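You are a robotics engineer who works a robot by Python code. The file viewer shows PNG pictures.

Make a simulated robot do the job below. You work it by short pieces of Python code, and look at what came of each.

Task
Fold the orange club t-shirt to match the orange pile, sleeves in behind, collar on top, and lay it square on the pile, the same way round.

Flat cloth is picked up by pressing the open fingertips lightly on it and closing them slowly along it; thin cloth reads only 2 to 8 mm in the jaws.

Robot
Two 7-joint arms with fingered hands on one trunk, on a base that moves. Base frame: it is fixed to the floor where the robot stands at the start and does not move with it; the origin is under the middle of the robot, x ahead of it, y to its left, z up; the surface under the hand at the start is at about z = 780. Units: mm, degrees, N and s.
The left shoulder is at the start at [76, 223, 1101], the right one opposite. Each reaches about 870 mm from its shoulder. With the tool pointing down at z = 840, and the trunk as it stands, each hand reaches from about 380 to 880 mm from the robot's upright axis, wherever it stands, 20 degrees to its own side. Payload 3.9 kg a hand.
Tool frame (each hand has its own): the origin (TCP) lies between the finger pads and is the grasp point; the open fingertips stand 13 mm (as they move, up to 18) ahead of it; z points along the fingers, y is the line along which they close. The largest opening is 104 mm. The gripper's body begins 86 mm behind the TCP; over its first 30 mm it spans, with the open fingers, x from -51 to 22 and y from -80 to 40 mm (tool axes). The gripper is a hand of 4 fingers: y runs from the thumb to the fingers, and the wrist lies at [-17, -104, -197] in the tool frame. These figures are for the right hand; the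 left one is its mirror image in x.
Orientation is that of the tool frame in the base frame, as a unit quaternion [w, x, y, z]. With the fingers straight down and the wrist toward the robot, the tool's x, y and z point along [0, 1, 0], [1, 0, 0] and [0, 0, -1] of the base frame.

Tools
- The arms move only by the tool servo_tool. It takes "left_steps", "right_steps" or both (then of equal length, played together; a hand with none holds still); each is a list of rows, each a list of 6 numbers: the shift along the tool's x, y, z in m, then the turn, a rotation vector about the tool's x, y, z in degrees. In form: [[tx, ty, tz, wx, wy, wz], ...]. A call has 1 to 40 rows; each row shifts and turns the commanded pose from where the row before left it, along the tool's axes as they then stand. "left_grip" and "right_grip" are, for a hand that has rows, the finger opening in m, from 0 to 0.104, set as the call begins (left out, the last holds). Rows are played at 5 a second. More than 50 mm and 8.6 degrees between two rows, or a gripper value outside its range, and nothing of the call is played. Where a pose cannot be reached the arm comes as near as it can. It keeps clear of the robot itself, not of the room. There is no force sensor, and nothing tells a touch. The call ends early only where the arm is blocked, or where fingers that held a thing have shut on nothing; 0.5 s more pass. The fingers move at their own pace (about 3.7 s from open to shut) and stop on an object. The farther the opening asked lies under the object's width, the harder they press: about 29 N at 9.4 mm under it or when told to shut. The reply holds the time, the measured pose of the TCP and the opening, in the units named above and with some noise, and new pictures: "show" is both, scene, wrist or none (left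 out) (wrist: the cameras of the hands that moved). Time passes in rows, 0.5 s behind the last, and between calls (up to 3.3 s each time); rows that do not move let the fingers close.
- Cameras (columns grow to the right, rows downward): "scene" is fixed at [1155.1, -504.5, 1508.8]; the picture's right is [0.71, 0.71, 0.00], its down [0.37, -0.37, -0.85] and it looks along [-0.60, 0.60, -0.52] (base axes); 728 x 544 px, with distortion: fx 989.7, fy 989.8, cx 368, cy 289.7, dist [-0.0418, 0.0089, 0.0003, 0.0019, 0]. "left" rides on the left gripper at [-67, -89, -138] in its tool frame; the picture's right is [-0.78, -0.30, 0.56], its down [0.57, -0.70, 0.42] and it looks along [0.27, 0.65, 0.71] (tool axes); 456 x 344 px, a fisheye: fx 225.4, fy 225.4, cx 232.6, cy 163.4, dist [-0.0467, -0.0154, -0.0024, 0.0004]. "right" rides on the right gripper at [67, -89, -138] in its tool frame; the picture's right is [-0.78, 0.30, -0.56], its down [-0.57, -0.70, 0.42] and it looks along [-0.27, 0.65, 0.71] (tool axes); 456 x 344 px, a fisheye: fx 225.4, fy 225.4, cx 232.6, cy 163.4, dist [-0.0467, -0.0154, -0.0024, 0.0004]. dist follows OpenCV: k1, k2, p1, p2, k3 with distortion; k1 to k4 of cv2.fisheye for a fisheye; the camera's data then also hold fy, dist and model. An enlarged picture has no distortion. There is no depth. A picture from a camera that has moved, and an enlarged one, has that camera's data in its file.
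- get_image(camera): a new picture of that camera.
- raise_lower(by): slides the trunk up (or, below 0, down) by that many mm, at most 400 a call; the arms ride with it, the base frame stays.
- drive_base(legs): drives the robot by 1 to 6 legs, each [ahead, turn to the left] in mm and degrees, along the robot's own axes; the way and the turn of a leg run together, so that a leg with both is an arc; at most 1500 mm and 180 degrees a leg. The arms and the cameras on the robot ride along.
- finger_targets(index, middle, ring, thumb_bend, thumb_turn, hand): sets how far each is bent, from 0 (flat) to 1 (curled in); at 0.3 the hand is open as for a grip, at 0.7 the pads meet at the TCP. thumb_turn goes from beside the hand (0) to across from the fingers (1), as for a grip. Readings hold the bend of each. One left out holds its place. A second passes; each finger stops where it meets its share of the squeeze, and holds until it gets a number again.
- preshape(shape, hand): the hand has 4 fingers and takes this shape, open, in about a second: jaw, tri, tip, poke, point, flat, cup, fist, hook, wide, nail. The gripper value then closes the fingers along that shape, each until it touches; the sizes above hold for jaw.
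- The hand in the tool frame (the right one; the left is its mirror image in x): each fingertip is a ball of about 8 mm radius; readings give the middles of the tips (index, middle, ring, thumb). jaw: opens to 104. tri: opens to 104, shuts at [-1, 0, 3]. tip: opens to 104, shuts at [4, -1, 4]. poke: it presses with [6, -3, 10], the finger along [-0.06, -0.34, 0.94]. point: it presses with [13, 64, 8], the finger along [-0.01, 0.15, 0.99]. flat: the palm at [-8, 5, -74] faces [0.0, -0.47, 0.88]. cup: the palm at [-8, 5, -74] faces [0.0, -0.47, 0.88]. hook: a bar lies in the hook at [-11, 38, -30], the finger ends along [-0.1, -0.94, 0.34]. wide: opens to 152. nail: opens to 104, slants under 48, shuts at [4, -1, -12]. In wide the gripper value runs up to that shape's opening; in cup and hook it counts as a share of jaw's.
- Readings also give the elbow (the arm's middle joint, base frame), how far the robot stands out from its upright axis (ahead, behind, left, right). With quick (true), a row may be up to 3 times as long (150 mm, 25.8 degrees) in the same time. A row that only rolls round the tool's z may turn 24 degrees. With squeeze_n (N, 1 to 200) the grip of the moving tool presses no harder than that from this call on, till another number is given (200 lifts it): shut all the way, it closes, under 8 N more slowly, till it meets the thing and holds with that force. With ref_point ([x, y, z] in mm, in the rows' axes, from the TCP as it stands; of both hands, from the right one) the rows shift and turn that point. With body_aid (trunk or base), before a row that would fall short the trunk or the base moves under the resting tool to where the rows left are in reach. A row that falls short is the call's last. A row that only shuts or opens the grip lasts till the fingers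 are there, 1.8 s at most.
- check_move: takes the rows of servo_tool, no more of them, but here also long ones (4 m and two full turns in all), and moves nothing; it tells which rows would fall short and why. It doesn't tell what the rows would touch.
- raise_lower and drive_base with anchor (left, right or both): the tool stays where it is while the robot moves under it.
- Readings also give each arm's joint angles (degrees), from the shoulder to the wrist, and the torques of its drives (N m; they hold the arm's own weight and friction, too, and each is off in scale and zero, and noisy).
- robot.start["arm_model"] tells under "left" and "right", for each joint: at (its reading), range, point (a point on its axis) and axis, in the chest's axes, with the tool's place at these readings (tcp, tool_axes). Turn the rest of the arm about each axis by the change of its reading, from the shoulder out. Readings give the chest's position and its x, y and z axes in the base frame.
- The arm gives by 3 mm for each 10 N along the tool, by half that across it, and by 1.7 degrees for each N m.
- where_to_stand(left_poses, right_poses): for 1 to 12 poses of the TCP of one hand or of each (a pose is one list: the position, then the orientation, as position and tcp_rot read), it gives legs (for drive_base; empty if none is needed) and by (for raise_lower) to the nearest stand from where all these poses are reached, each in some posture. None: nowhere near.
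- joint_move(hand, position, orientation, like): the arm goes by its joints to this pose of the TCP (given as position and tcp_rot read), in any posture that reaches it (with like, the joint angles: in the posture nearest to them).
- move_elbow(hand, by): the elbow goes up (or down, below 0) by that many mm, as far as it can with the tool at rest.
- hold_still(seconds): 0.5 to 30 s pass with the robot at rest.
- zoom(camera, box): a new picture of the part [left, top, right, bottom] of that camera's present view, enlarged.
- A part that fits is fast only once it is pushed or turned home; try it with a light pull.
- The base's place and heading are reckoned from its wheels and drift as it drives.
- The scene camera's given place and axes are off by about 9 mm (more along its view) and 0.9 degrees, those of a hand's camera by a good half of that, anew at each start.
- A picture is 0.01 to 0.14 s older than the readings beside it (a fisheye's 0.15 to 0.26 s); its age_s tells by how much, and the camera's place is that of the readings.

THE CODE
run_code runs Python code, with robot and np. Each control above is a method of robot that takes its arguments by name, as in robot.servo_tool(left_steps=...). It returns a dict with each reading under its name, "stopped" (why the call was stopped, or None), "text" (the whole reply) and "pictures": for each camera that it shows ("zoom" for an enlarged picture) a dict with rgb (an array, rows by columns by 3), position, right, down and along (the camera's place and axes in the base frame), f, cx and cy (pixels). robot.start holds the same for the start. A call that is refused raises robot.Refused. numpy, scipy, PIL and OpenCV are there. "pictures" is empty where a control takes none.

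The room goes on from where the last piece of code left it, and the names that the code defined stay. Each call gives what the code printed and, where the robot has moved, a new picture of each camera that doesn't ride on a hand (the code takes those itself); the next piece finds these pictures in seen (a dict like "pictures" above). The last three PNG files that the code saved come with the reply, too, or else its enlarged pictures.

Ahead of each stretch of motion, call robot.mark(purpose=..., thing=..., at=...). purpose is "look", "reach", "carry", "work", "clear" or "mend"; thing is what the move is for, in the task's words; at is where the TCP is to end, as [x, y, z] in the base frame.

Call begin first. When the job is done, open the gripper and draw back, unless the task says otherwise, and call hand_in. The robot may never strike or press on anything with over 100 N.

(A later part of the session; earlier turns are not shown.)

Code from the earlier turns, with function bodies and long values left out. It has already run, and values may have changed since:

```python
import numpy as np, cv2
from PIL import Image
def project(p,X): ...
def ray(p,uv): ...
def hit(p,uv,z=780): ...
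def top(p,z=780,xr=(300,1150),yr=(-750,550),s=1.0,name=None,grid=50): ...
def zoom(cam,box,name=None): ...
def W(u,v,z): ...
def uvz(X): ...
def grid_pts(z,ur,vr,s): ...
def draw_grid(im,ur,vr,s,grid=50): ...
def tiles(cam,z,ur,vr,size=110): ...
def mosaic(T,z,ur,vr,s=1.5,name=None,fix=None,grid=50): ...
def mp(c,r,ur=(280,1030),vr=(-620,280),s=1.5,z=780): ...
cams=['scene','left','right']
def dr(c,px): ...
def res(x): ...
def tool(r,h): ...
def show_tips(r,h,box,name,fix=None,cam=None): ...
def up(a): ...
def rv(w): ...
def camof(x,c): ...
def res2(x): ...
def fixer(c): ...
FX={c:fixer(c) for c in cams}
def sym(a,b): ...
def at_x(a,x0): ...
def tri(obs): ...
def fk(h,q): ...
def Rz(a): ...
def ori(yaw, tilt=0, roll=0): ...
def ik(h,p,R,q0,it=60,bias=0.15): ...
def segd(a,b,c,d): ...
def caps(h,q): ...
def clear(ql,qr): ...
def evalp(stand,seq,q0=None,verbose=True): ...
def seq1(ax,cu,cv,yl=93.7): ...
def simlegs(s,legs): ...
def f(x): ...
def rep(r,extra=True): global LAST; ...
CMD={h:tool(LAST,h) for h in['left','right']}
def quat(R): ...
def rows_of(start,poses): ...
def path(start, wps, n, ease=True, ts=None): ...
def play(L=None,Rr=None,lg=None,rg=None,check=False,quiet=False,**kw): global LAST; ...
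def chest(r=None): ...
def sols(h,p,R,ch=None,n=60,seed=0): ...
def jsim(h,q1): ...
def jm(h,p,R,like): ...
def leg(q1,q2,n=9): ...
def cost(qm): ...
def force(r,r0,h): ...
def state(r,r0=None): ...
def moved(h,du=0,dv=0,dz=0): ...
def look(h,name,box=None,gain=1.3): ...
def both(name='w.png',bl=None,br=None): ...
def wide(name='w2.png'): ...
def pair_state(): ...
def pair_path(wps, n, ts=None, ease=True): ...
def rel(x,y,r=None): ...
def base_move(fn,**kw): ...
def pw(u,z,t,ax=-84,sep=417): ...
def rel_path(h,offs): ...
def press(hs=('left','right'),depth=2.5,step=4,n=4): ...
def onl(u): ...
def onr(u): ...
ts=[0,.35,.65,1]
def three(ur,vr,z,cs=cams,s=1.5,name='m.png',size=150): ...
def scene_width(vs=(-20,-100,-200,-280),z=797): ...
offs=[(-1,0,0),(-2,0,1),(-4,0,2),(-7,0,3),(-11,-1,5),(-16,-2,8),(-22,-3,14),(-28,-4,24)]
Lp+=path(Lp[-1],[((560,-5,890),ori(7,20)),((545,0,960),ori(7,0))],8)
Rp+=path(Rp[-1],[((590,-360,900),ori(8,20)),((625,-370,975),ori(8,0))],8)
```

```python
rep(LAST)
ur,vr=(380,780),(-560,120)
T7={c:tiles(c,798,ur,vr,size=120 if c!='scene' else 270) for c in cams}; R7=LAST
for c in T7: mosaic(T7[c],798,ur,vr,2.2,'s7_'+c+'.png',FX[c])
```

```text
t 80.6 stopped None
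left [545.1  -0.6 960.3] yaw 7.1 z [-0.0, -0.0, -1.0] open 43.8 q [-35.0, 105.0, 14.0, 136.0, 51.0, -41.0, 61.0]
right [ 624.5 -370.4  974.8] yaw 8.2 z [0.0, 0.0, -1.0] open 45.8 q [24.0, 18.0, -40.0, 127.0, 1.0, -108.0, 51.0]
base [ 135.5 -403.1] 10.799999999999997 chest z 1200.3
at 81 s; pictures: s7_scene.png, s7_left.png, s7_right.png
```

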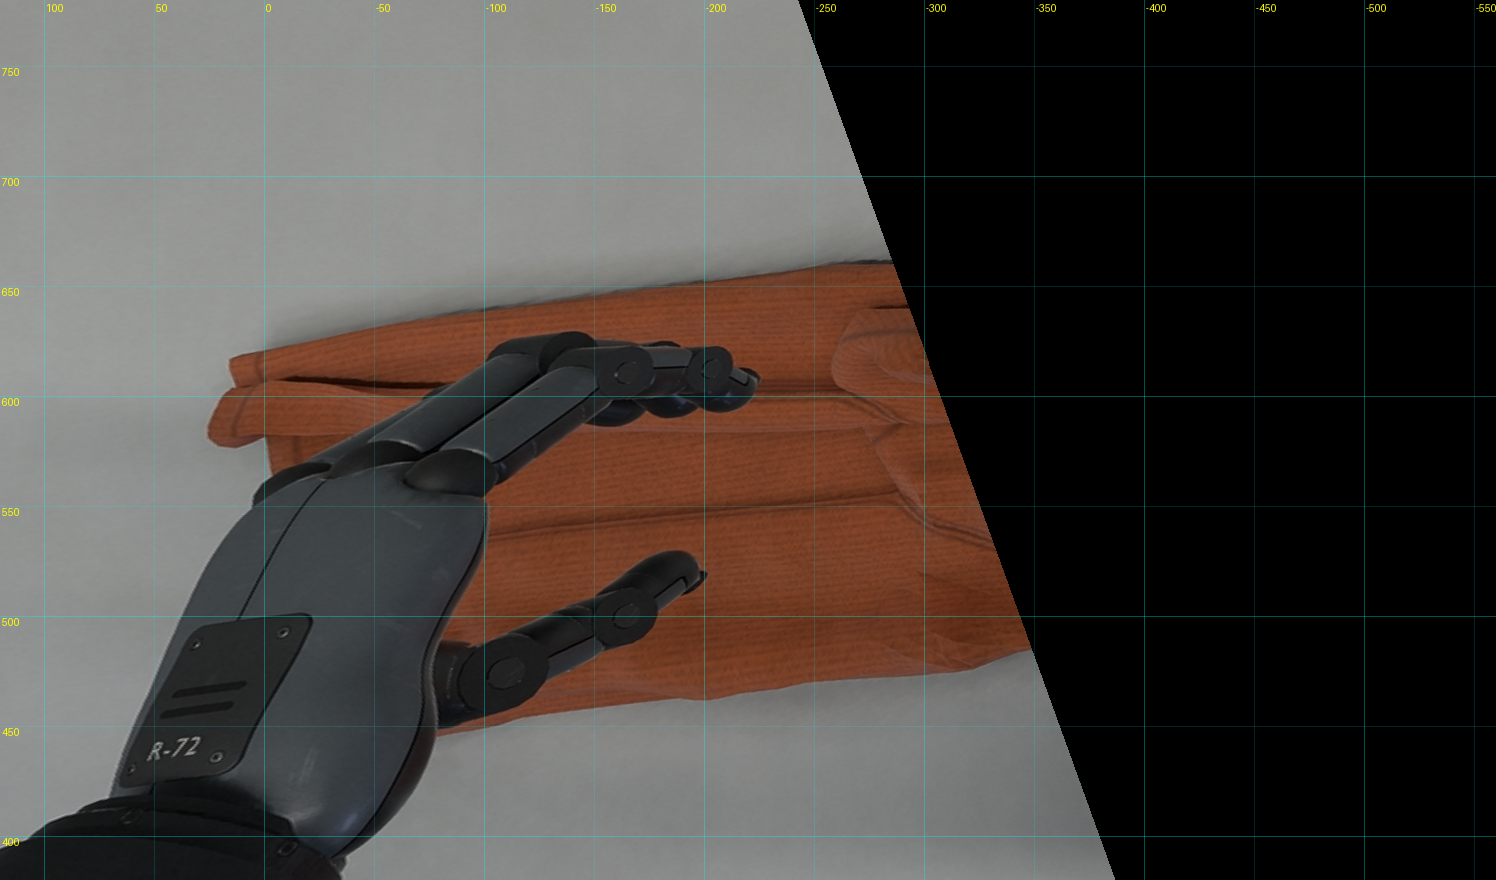

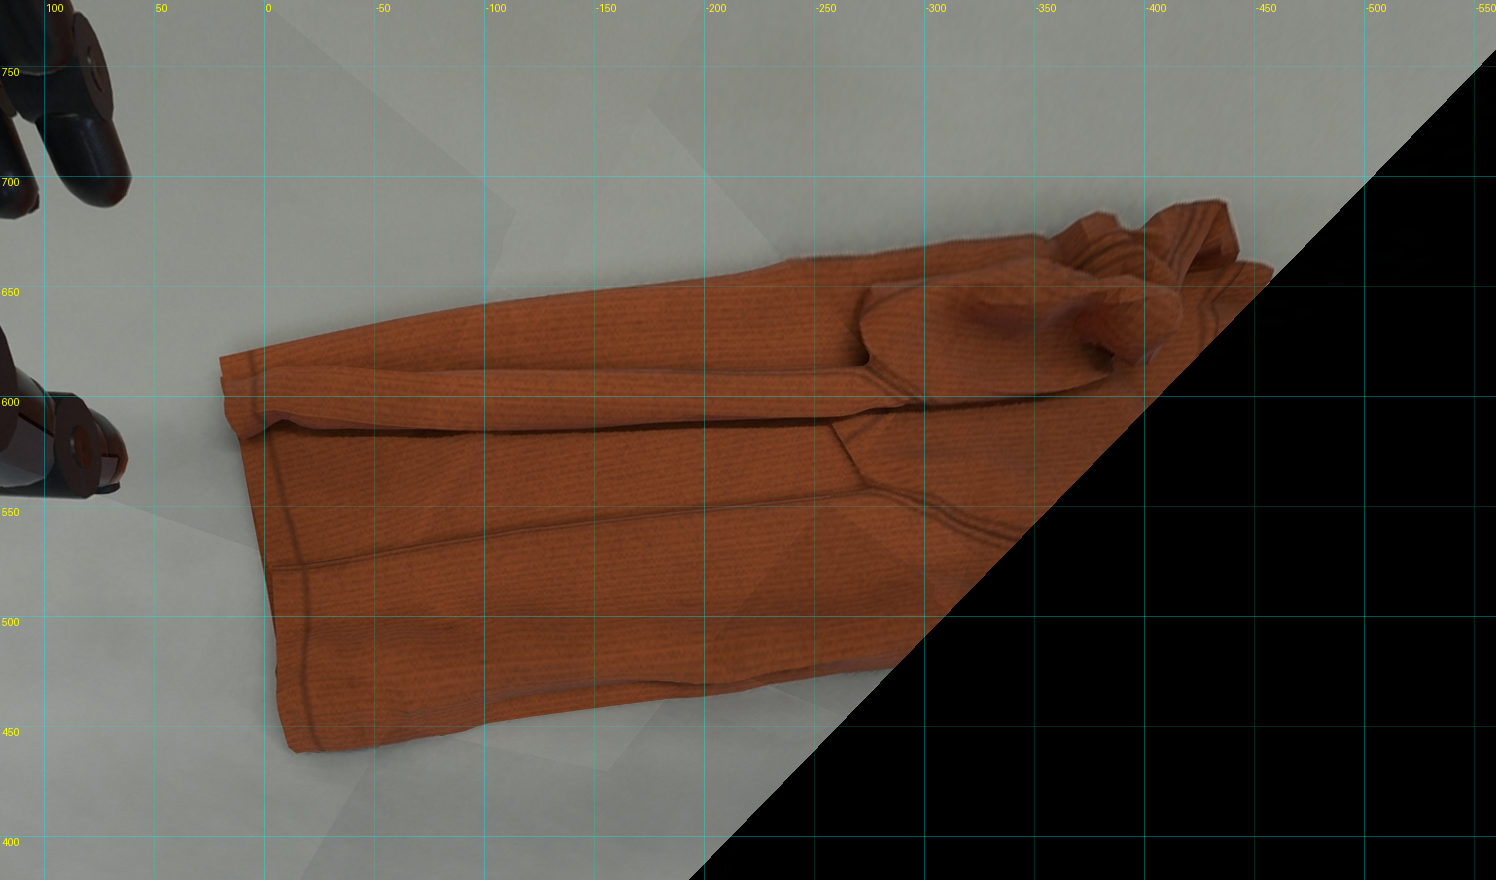

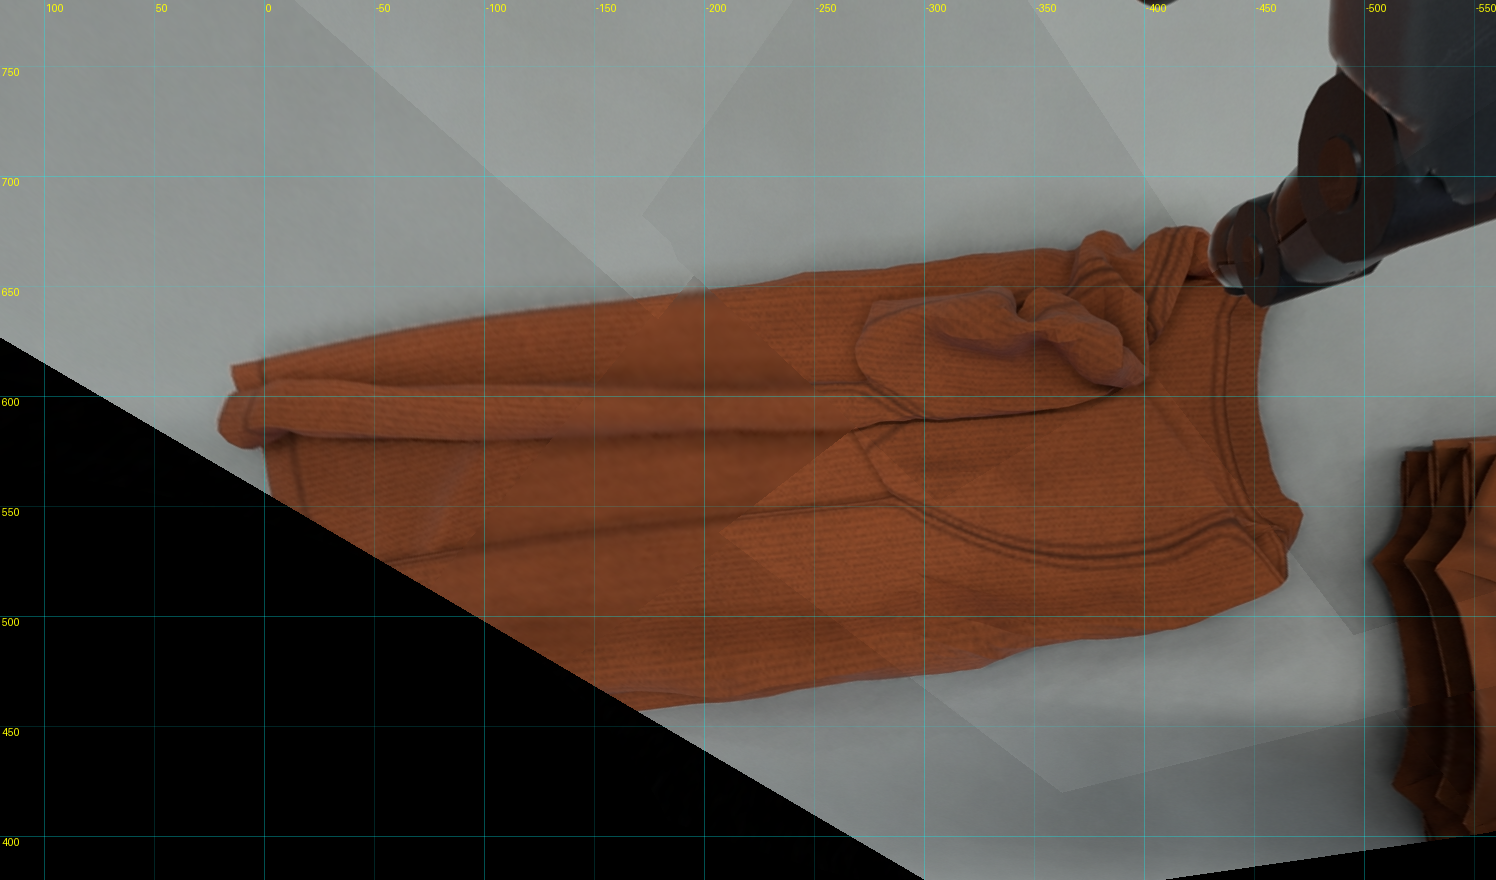

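```python
def zoom_at(cam,p,half,name=None,gain=1.25):
    pic=robot.get_image(camera=cam)['pictures'][cam]; uv,_=project(FX[cam](pic),W(*p)); H,Wd=pic['rgb'].shape[:2]
    x0=int(np.clip(uv[0]-half,0,Wd-2*half)); y0=int(np.clip(uv[1]-half,0,H-2*half))
    z=zoom(cam,[x0,y0,x0+2*half,y0+2*half])
    if name: Image.fromarray(np.clip(z['rgb']*gain,0,255).astype(np.uint8)).resize((z['rgb'].shape[1]*2,z['rgb'].shape[0]*2),Image.LANCZOS).save(name)
    return FX[cam](z)
ZR=zoom_at('right',(625,-355,805),70,'zr.png',1.4); ZL=zoom_at('left',(625,-355,805),40,'zl.png',1.4); ZS=zoom_at('scene',(600,-280,805),70,'zs.png')
```

```text
at 81 s; pictures: zr.png, zl.png, zs.png
```

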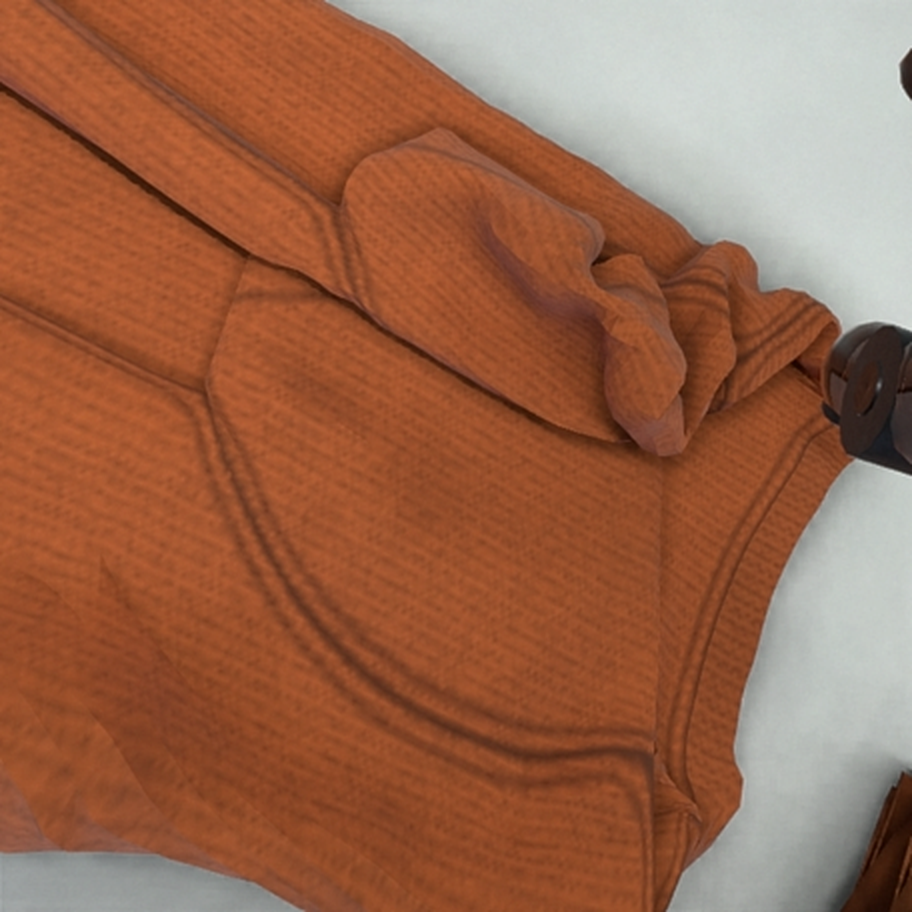

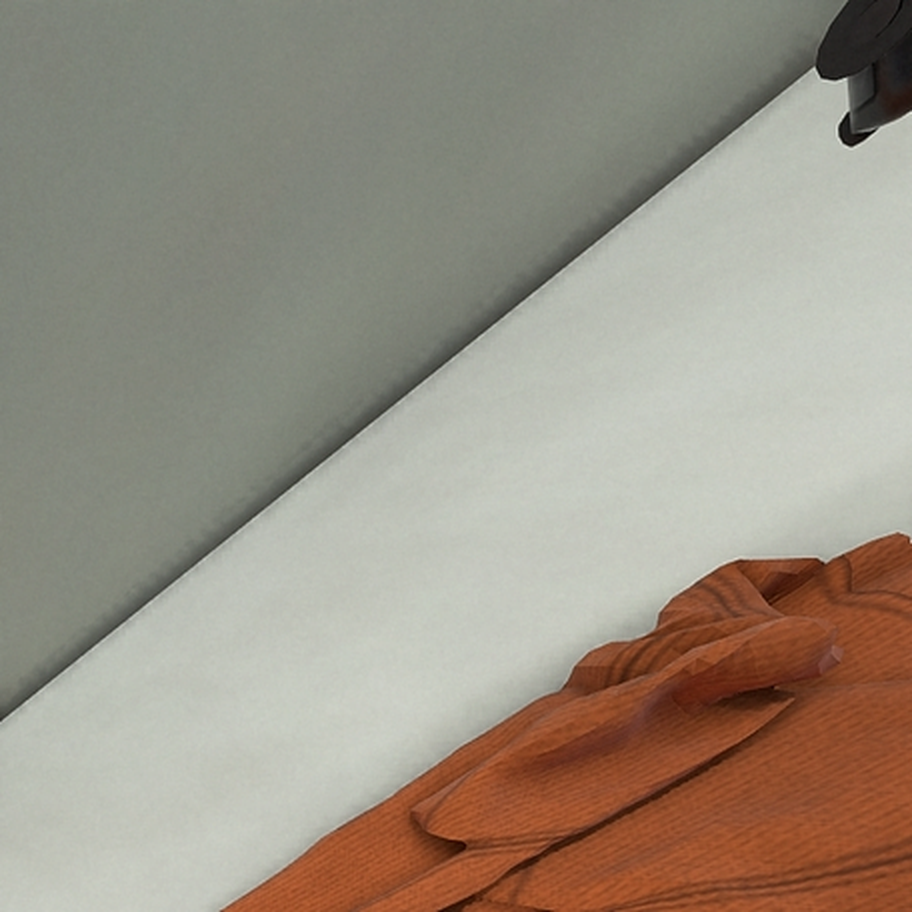

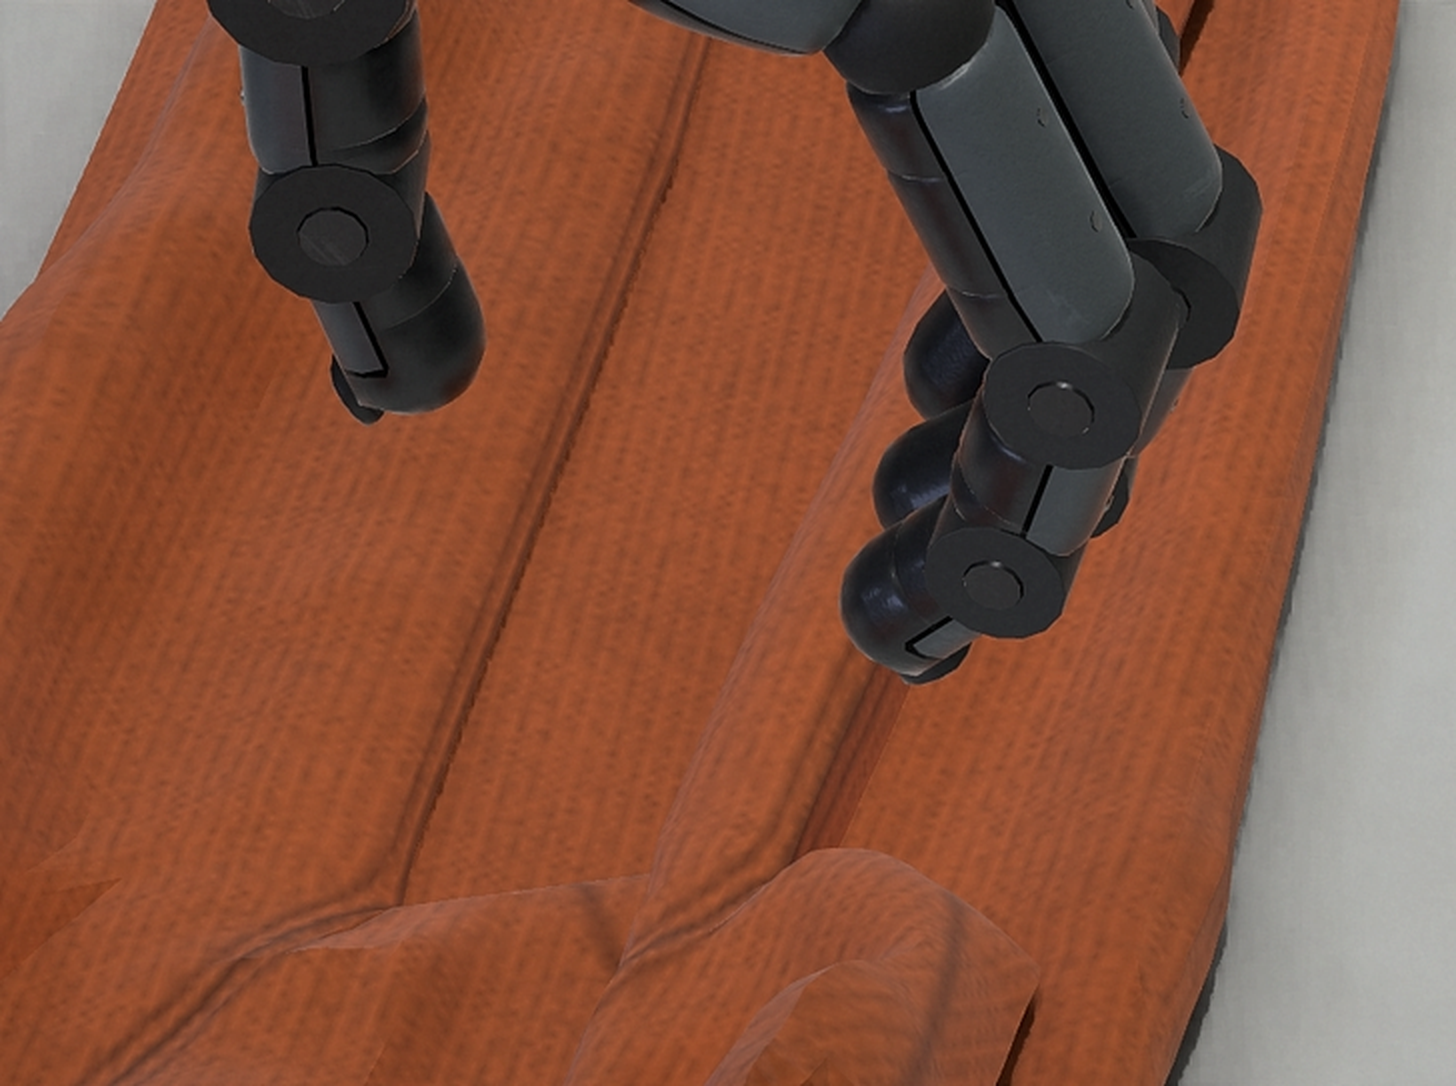

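```python
for n,a,b in[('ridge end',(672,450),(836,660)),('Z fold end',(628,442),(794,698)),('armpit',(338,207),(462,847)),('cuff corner',(438,128),(413,812)),('ripple',(722,242),(590,655)),('collar seam',(800,432),(848,590))]:
    X,e=tri([(ZR,up(a)),(ZL,up(b))]); print(n,uvz(X),np.round(e,1))
for z in(815,822,828): print(z,uvz(hit(ZR,[up(p) for p in[(490,200),(560,280),(620,325),(655,370),(672,450)]],z)).round().tolist())
print('cuff corner R+S',uvz(tri([(ZR,up((438,128))),(ZS,up((1040,975)))])[0]),'armpit A',uvz(tri([(ZR,up((205,392))),(ZS,up((398,905)))])[0]))
```

```text
ridge end [ 610.2 -396.3  804.2] [3.3 3.3]
Z fold end [ 606.3 -384.6  797.7] [3.4 3.4]
armpit [ 610.9 -272.4  799.8] [4.4 4.4]
cuff corner [ 645.  -275.2  798.4] [3.1 3.1]
ripple [ 672.5 -370.6  805.1] [3.8 3.8]
collar seam [ 640.8 -433.4  796.8] [3.8 3.8]
815 [[629.0, -304.0, 815.0], [623.0, -336.0, 815.0], [623.0, -359.0, 815.0], [619.0, -376.0, 815.0], [604.0, -394.0, 815.0]]
822 [[627.0, -305.0, 822.0], [621.0, -336.0, 822.0], [621.0, -358.0, 822.0], [617.0, -375.0, 822.0], [603.0, -393.0, 822.0]]
828 [[625.0, -305.0, 828.0], [619.0, -335.0, 828.0], [619.0, -357.0, 828.0], [616.0, -373.0, 828.0], [601.0, -391.0, 828.0]]
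cuff corner R+S [ 640.8 -276.6  802.7] armpit A [ 555.6 -285.5  794.9]
at 81 s; pictures: none, as the robot has not moved
```

```python
robot.mark(purpose='mend',thing='orange club t-shirt',at=W(622,-358,814).round().tolist())
Rp=path(CMD['right'],[((622,-358,860),ori(0)),((622,-358,814),ori(0))],9)
play(None,Rp,check=True)
r=play(None,Rp,rg=36); B0=r
zz=zoom('right',[150,100,330,280],'zr.png'); ZL=zoom_at('left',(622,-358,810),38,'zl.png',1.4)
```

```text
every row is in reach
right fingertips at the last pose, as now bent (base frame): [[738.0, -34.0, 810.0], [748.0, -52.0, 810.0], [756.0, -72.0, 814.0], [686.0, -69.0, 811.0]]
right err [-0.4  0.5 -0.3] deg 0.3
t 82.8 stopped None
left [544.8  -0.4 960.3] yaw 7.1 z [-0.0, -0.0, -1.0] open 43.8 q [-35.0, 104.0, 14.0, 136.0, 51.0, -41.0, 61.0]
right [ 621.6 -357.5  813.7] yaw 0.2 z [0.0, 0.0, -1.0] open 35.7 q [13.0, 19.0, -51.0, 111.0, -12.0, -88.0, 66.0]
base [ 135.5 -403.1] 10.799999999999997 chest z 1200.7
at 83 s; pictures: scene, zr.png, zl.png
```

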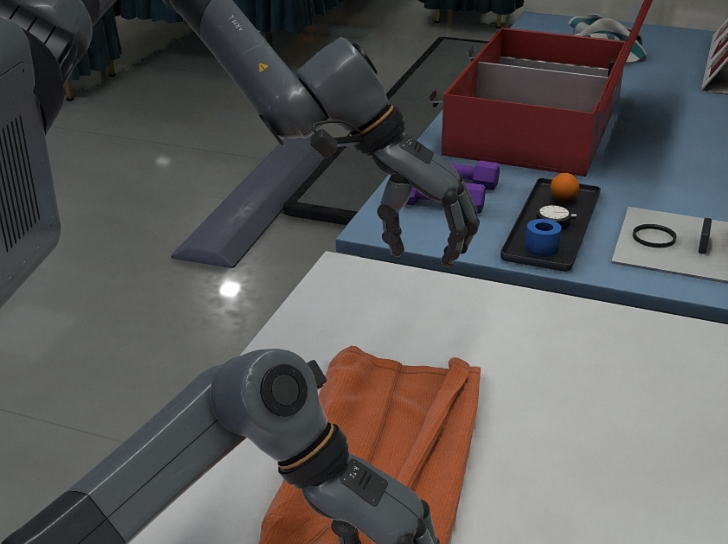

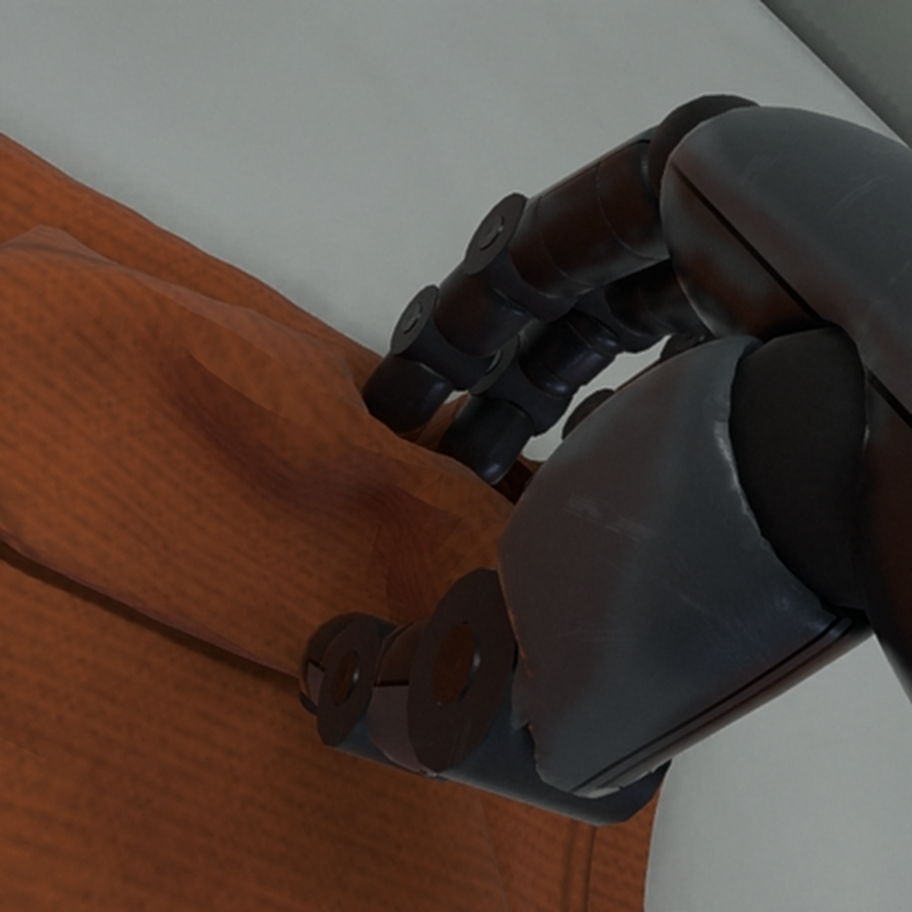

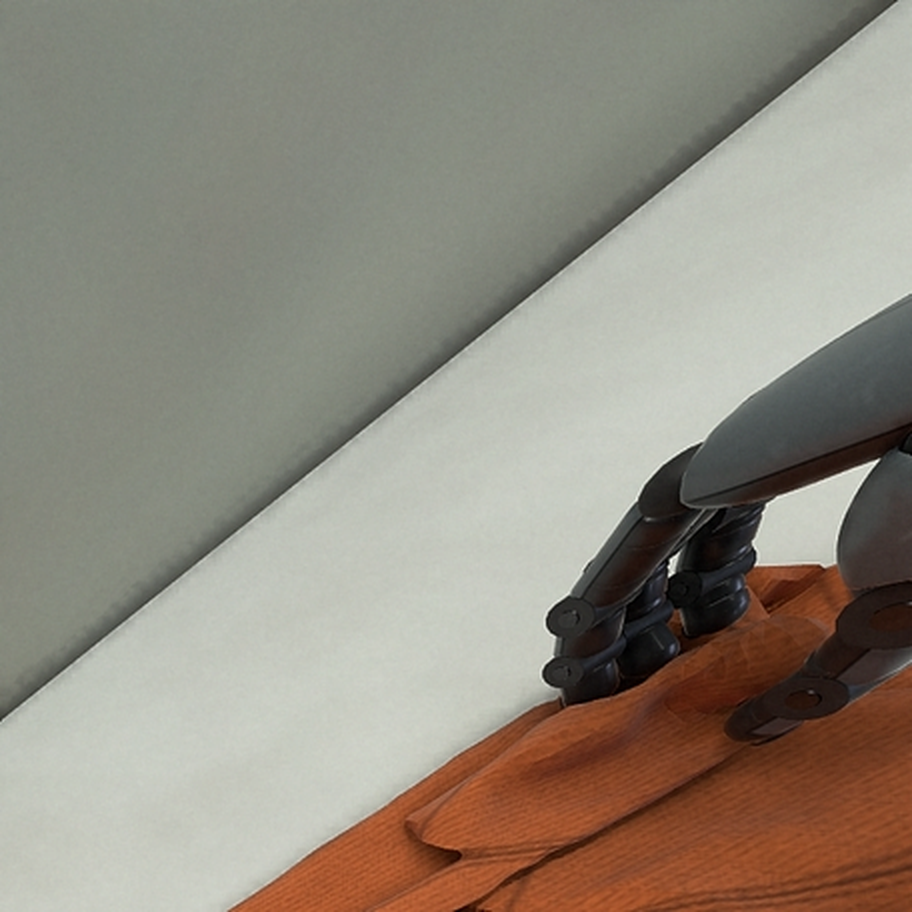

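```python
r=play(None,[moved('right',dz=-4)]*8,rg=0,quiet=True)
Rp=path(CMD['right'],[((608,-360,835),ori(2)),((585,-363,842),ori(4))],7)
r=play(None,Rp)
zz=zoom('right',[100,100,330,330],'zr.png'); ZL=zoom_at('left',(610,-350,810),42,'zl.png',1.4); scene_width()
```

```text
right err [-0.9 -0.5 -0.4] deg 0.2
t 86.8 stopped None
left [544.8  -0.2 960.3] yaw 7.1 z [-0.0, -0.0, -1.0] open 43.8 q [-35.0, 104.0, 14.0, 136.0, 51.0, -41.0, 61.0]
right [ 584.1 -363.5  841.6] yaw 4.0 z [-0.0, 0.0, -1.0] open 0.0 q [10.0, 22.0, -53.0, 120.0, -12.0, -92.0, 64.0]
base [ 135.5 -403.1] 10.799999999999997 chest z 1200.7
-20 626.0 441.0
-100 632.5 450.0
-200 638.0 406.5
-280 645.5 471.0
at 87 s; pictures: scene, zr.png, zl.png
```

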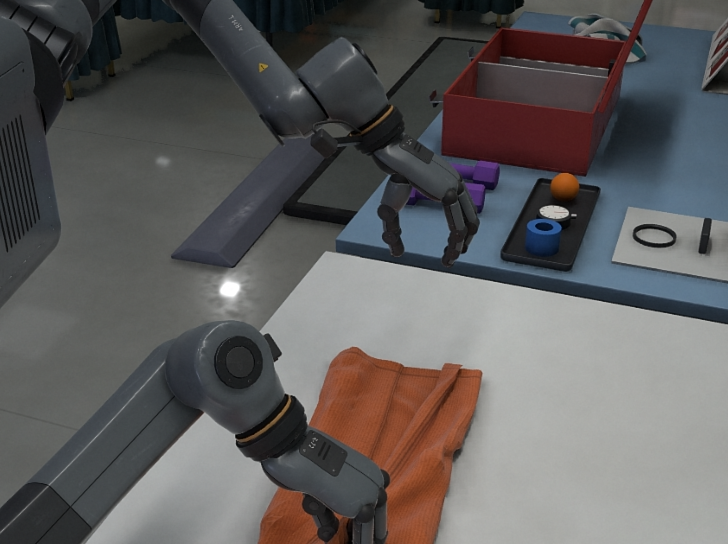

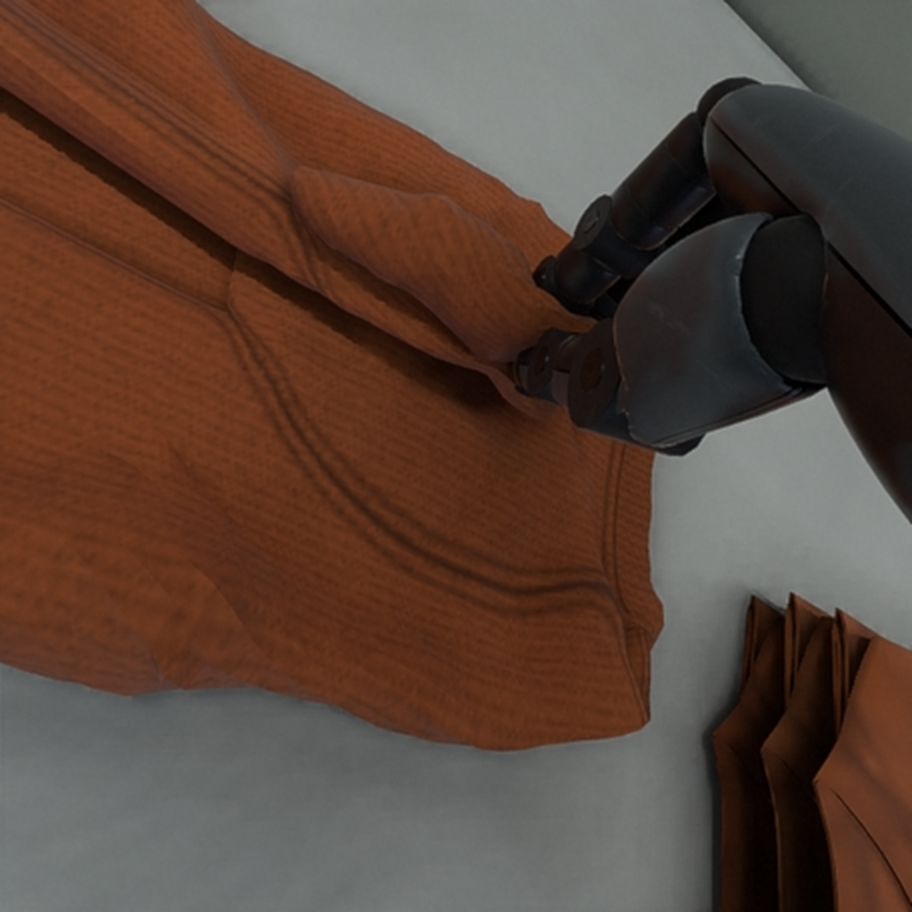

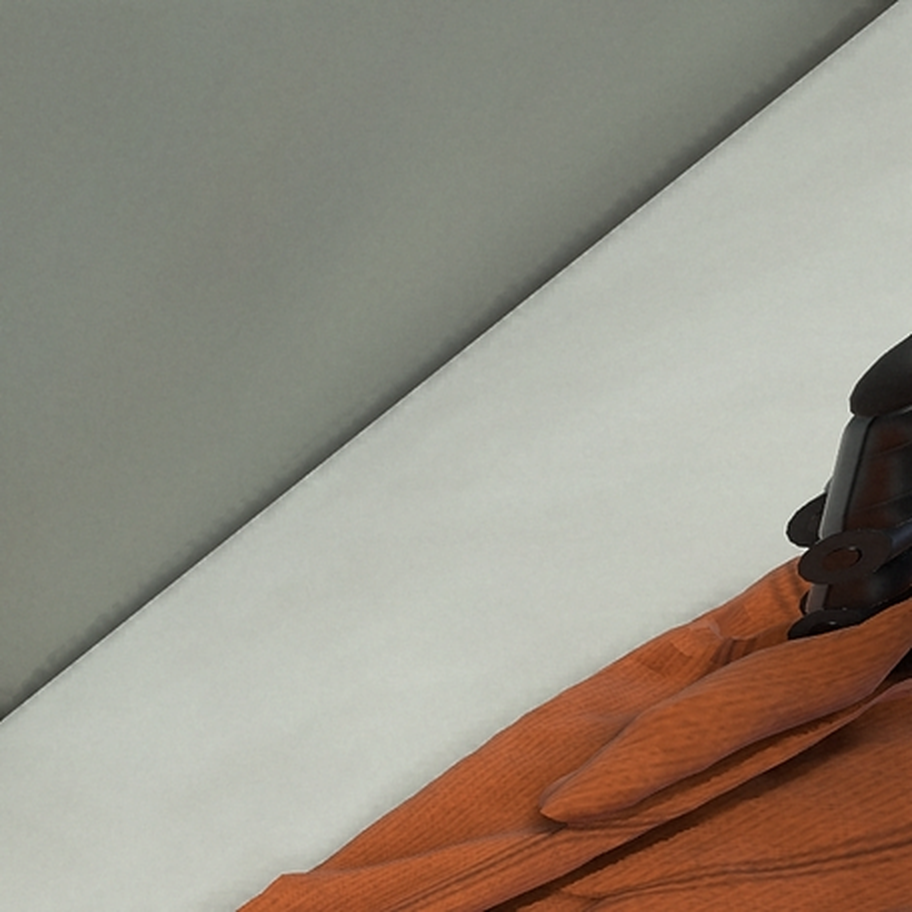

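```python
robot.mark(purpose='mend',thing='orange club t-shirt',at=W(640,-349,820).round().tolist())
Rp=path(CMD['right'],[((620,-354,852),ori(6)),((655,-347,850),ori(8))],8)
r=play(None,Rp); scene_width()
ur,vr=(420,760),(-520,60)
T8={c:tiles(c,798,ur,vr,size=120 if c!='scene' else 270) for c in cams}
for c in T8: mosaic(T8[c],798,ur,vr,2.2,'s8_'+c+'.png',FX[c])
```

```text
right err [ 0.2  0.3 -0.2] deg 0.0
t 89.3 stopped None
left [544.9  -0.3 960.2] yaw 7.1 z [-0.0, -0.0, -1.0] open 43.8 q [-35.0, 104.0, 14.0, 136.0, 51.0, -41.0, 61.0]
right [ 655.2 -346.7  849.8] yaw 8.0 z [0.0, 0.0, -1.0] open 0.0 q [20.0, 20.0, -47.0, 111.0, -3.0, -87.0, 58.0]
base [ 135.5 -403.1] 10.799999999999997 chest z 1200.3
-20 626.5 465.0
-100 634.5 514.5
-200 491.0 462.5
-280 633.5 471.0
at 89 s; pictures: scene, s8_scene.png, s8_left.png, s8_right.png
```

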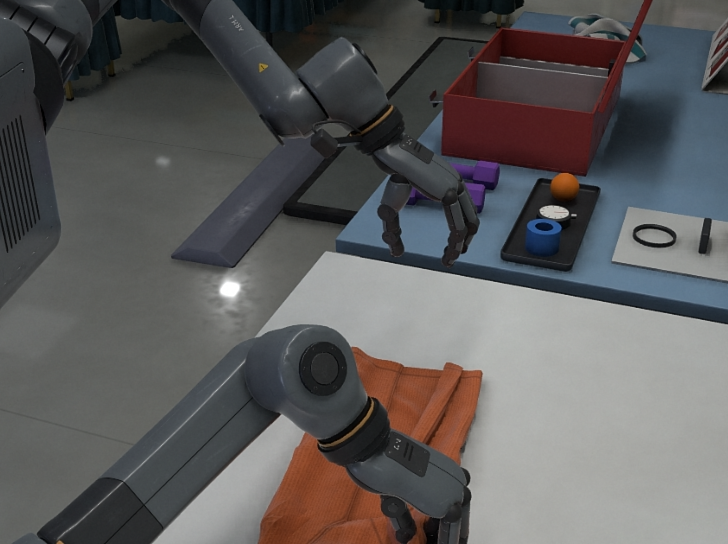

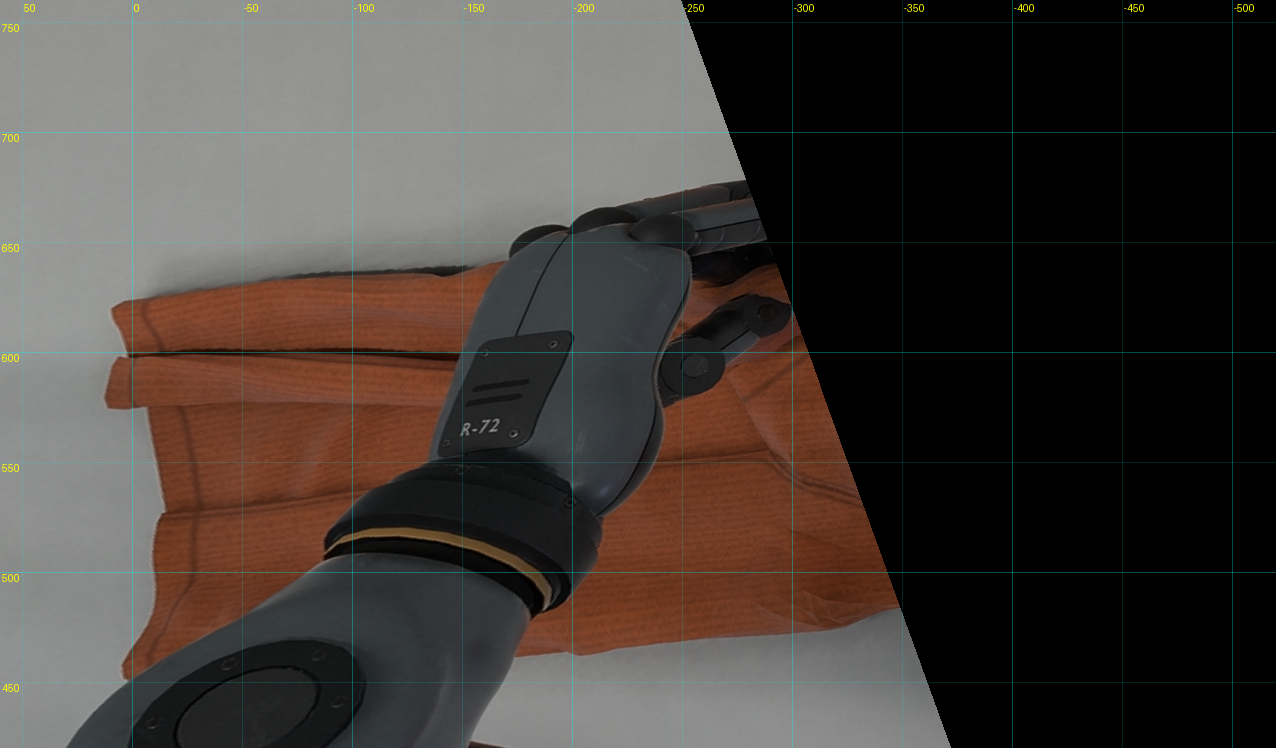

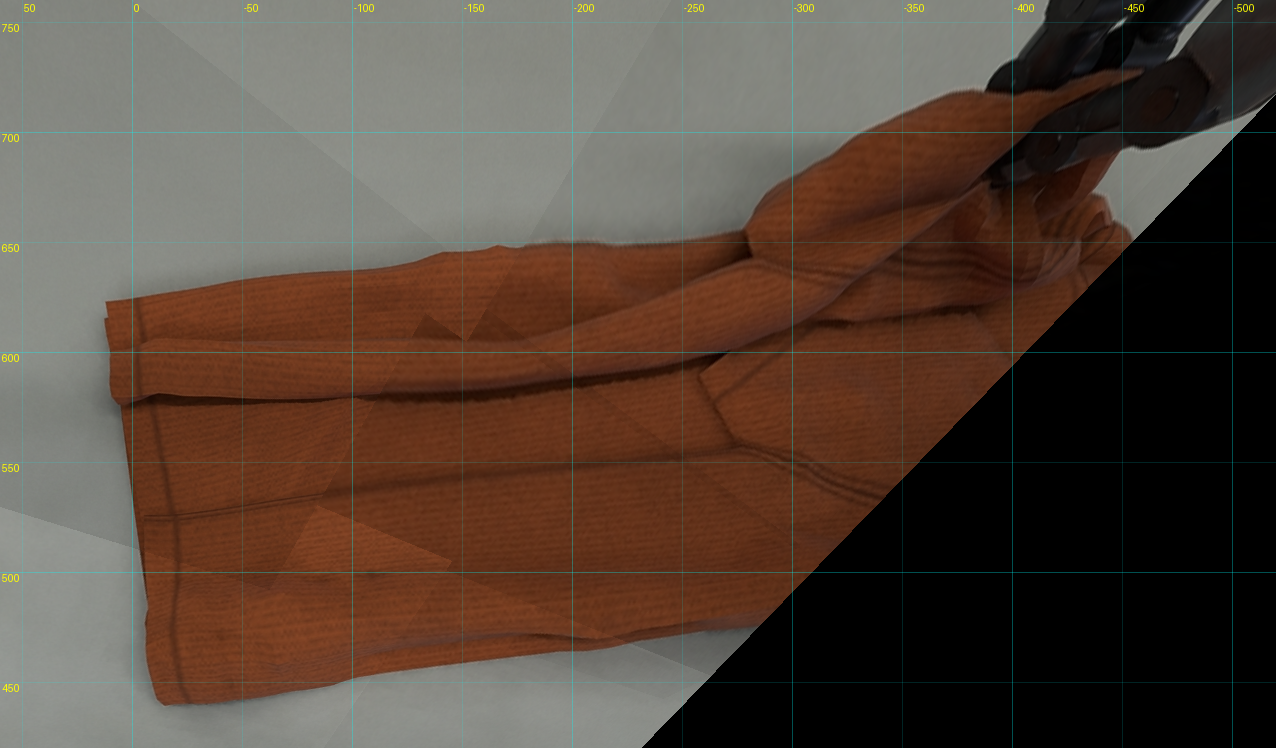

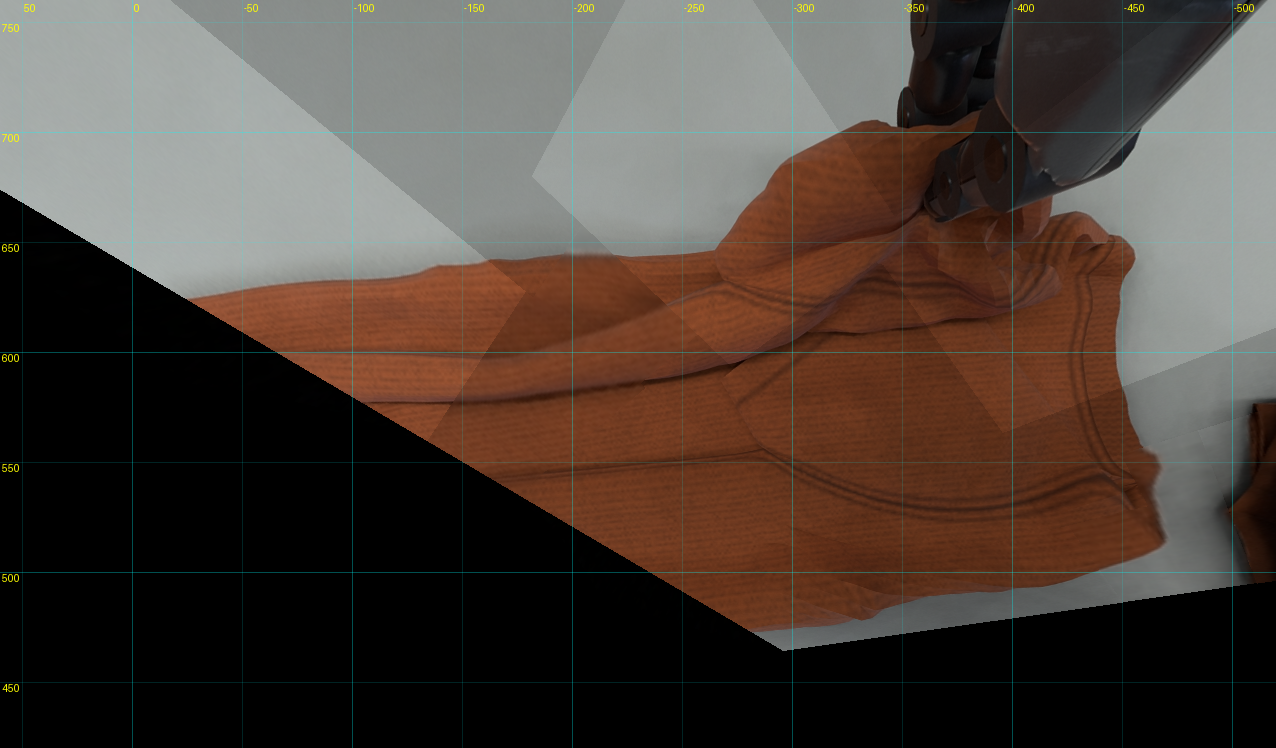

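```python
print(robot.get_image(camera='scene').keys()); rep(LAST)
robot.mark(purpose='mend',thing='orange club t-shirt',at=W(762,-335,806).round().tolist())
Rp=path(CMD['right'],[((700,-342,864),ori(8)),((742,-337,840),ori(8)),((760,-335,808),ori(8))],11)
play(None,Rp,check=True)
r=play(None,Rp); B0=r
ur,vr=(420,900),(-520,60)
T8={c:tiles(c,793,ur,vr,size=120 if c!='scene' else 270) for c in cams}
for c in T8: mosaic(T8[c],793,ur,vr,2,'s8_'+c+'.png',FX[c])
```

```text
dict_keys(['stopped', 'text', 'taken', 'pictures'])
t 89.3 stopped None
left [544.9  -0.3 960.2] yaw 7.1 z [-0.0, -0.0, -1.0] open 43.8 q [-35.0, 104.0, 14.0, 136.0, 51.0, -41.0, 61.0]
right [ 655.2 -346.7  849.8] yaw 8.0 z [0.0, 0.0, -1.0] open 0.0 q [20.0, 20.0, -47.0, 111.0, -3.0, -87.0, 58.0]
base [ 135.5 -403.1] 10.799999999999997 chest z 1200.3
every row is in reach
right fingertips at the last pose, as now bent (base frame): [[828.0, 32.0, 804.0], [839.0, 18.0, 804.0], [846.0, 1.0, 807.0], [823.0, 18.0, 805.0]]
right err [-0.4 -0.  -0.3] deg 0.3
t 92.1 stopped None
left [544.7  -0.3 960.3] yaw 7.1 z [-0.0, -0.0, -1.0] open 43.8 q [-35.0, 104.0, 14.0, 136.0, 51.0, -41.0, 61.0]
right [ 759.6 -335.   807.7] yaw 8.0 z [0.0, 0.0, -1.0] open 0.0 q [30.0, 16.0, -44.0, 85.0, 3.0, -72.0, 54.0]
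base [ 135.5 -403.1] 10.799999999999997 chest z 1200.3
at 92 s; pictures: scene, s8_scene.png, s8_left.png, s8_right.png
```

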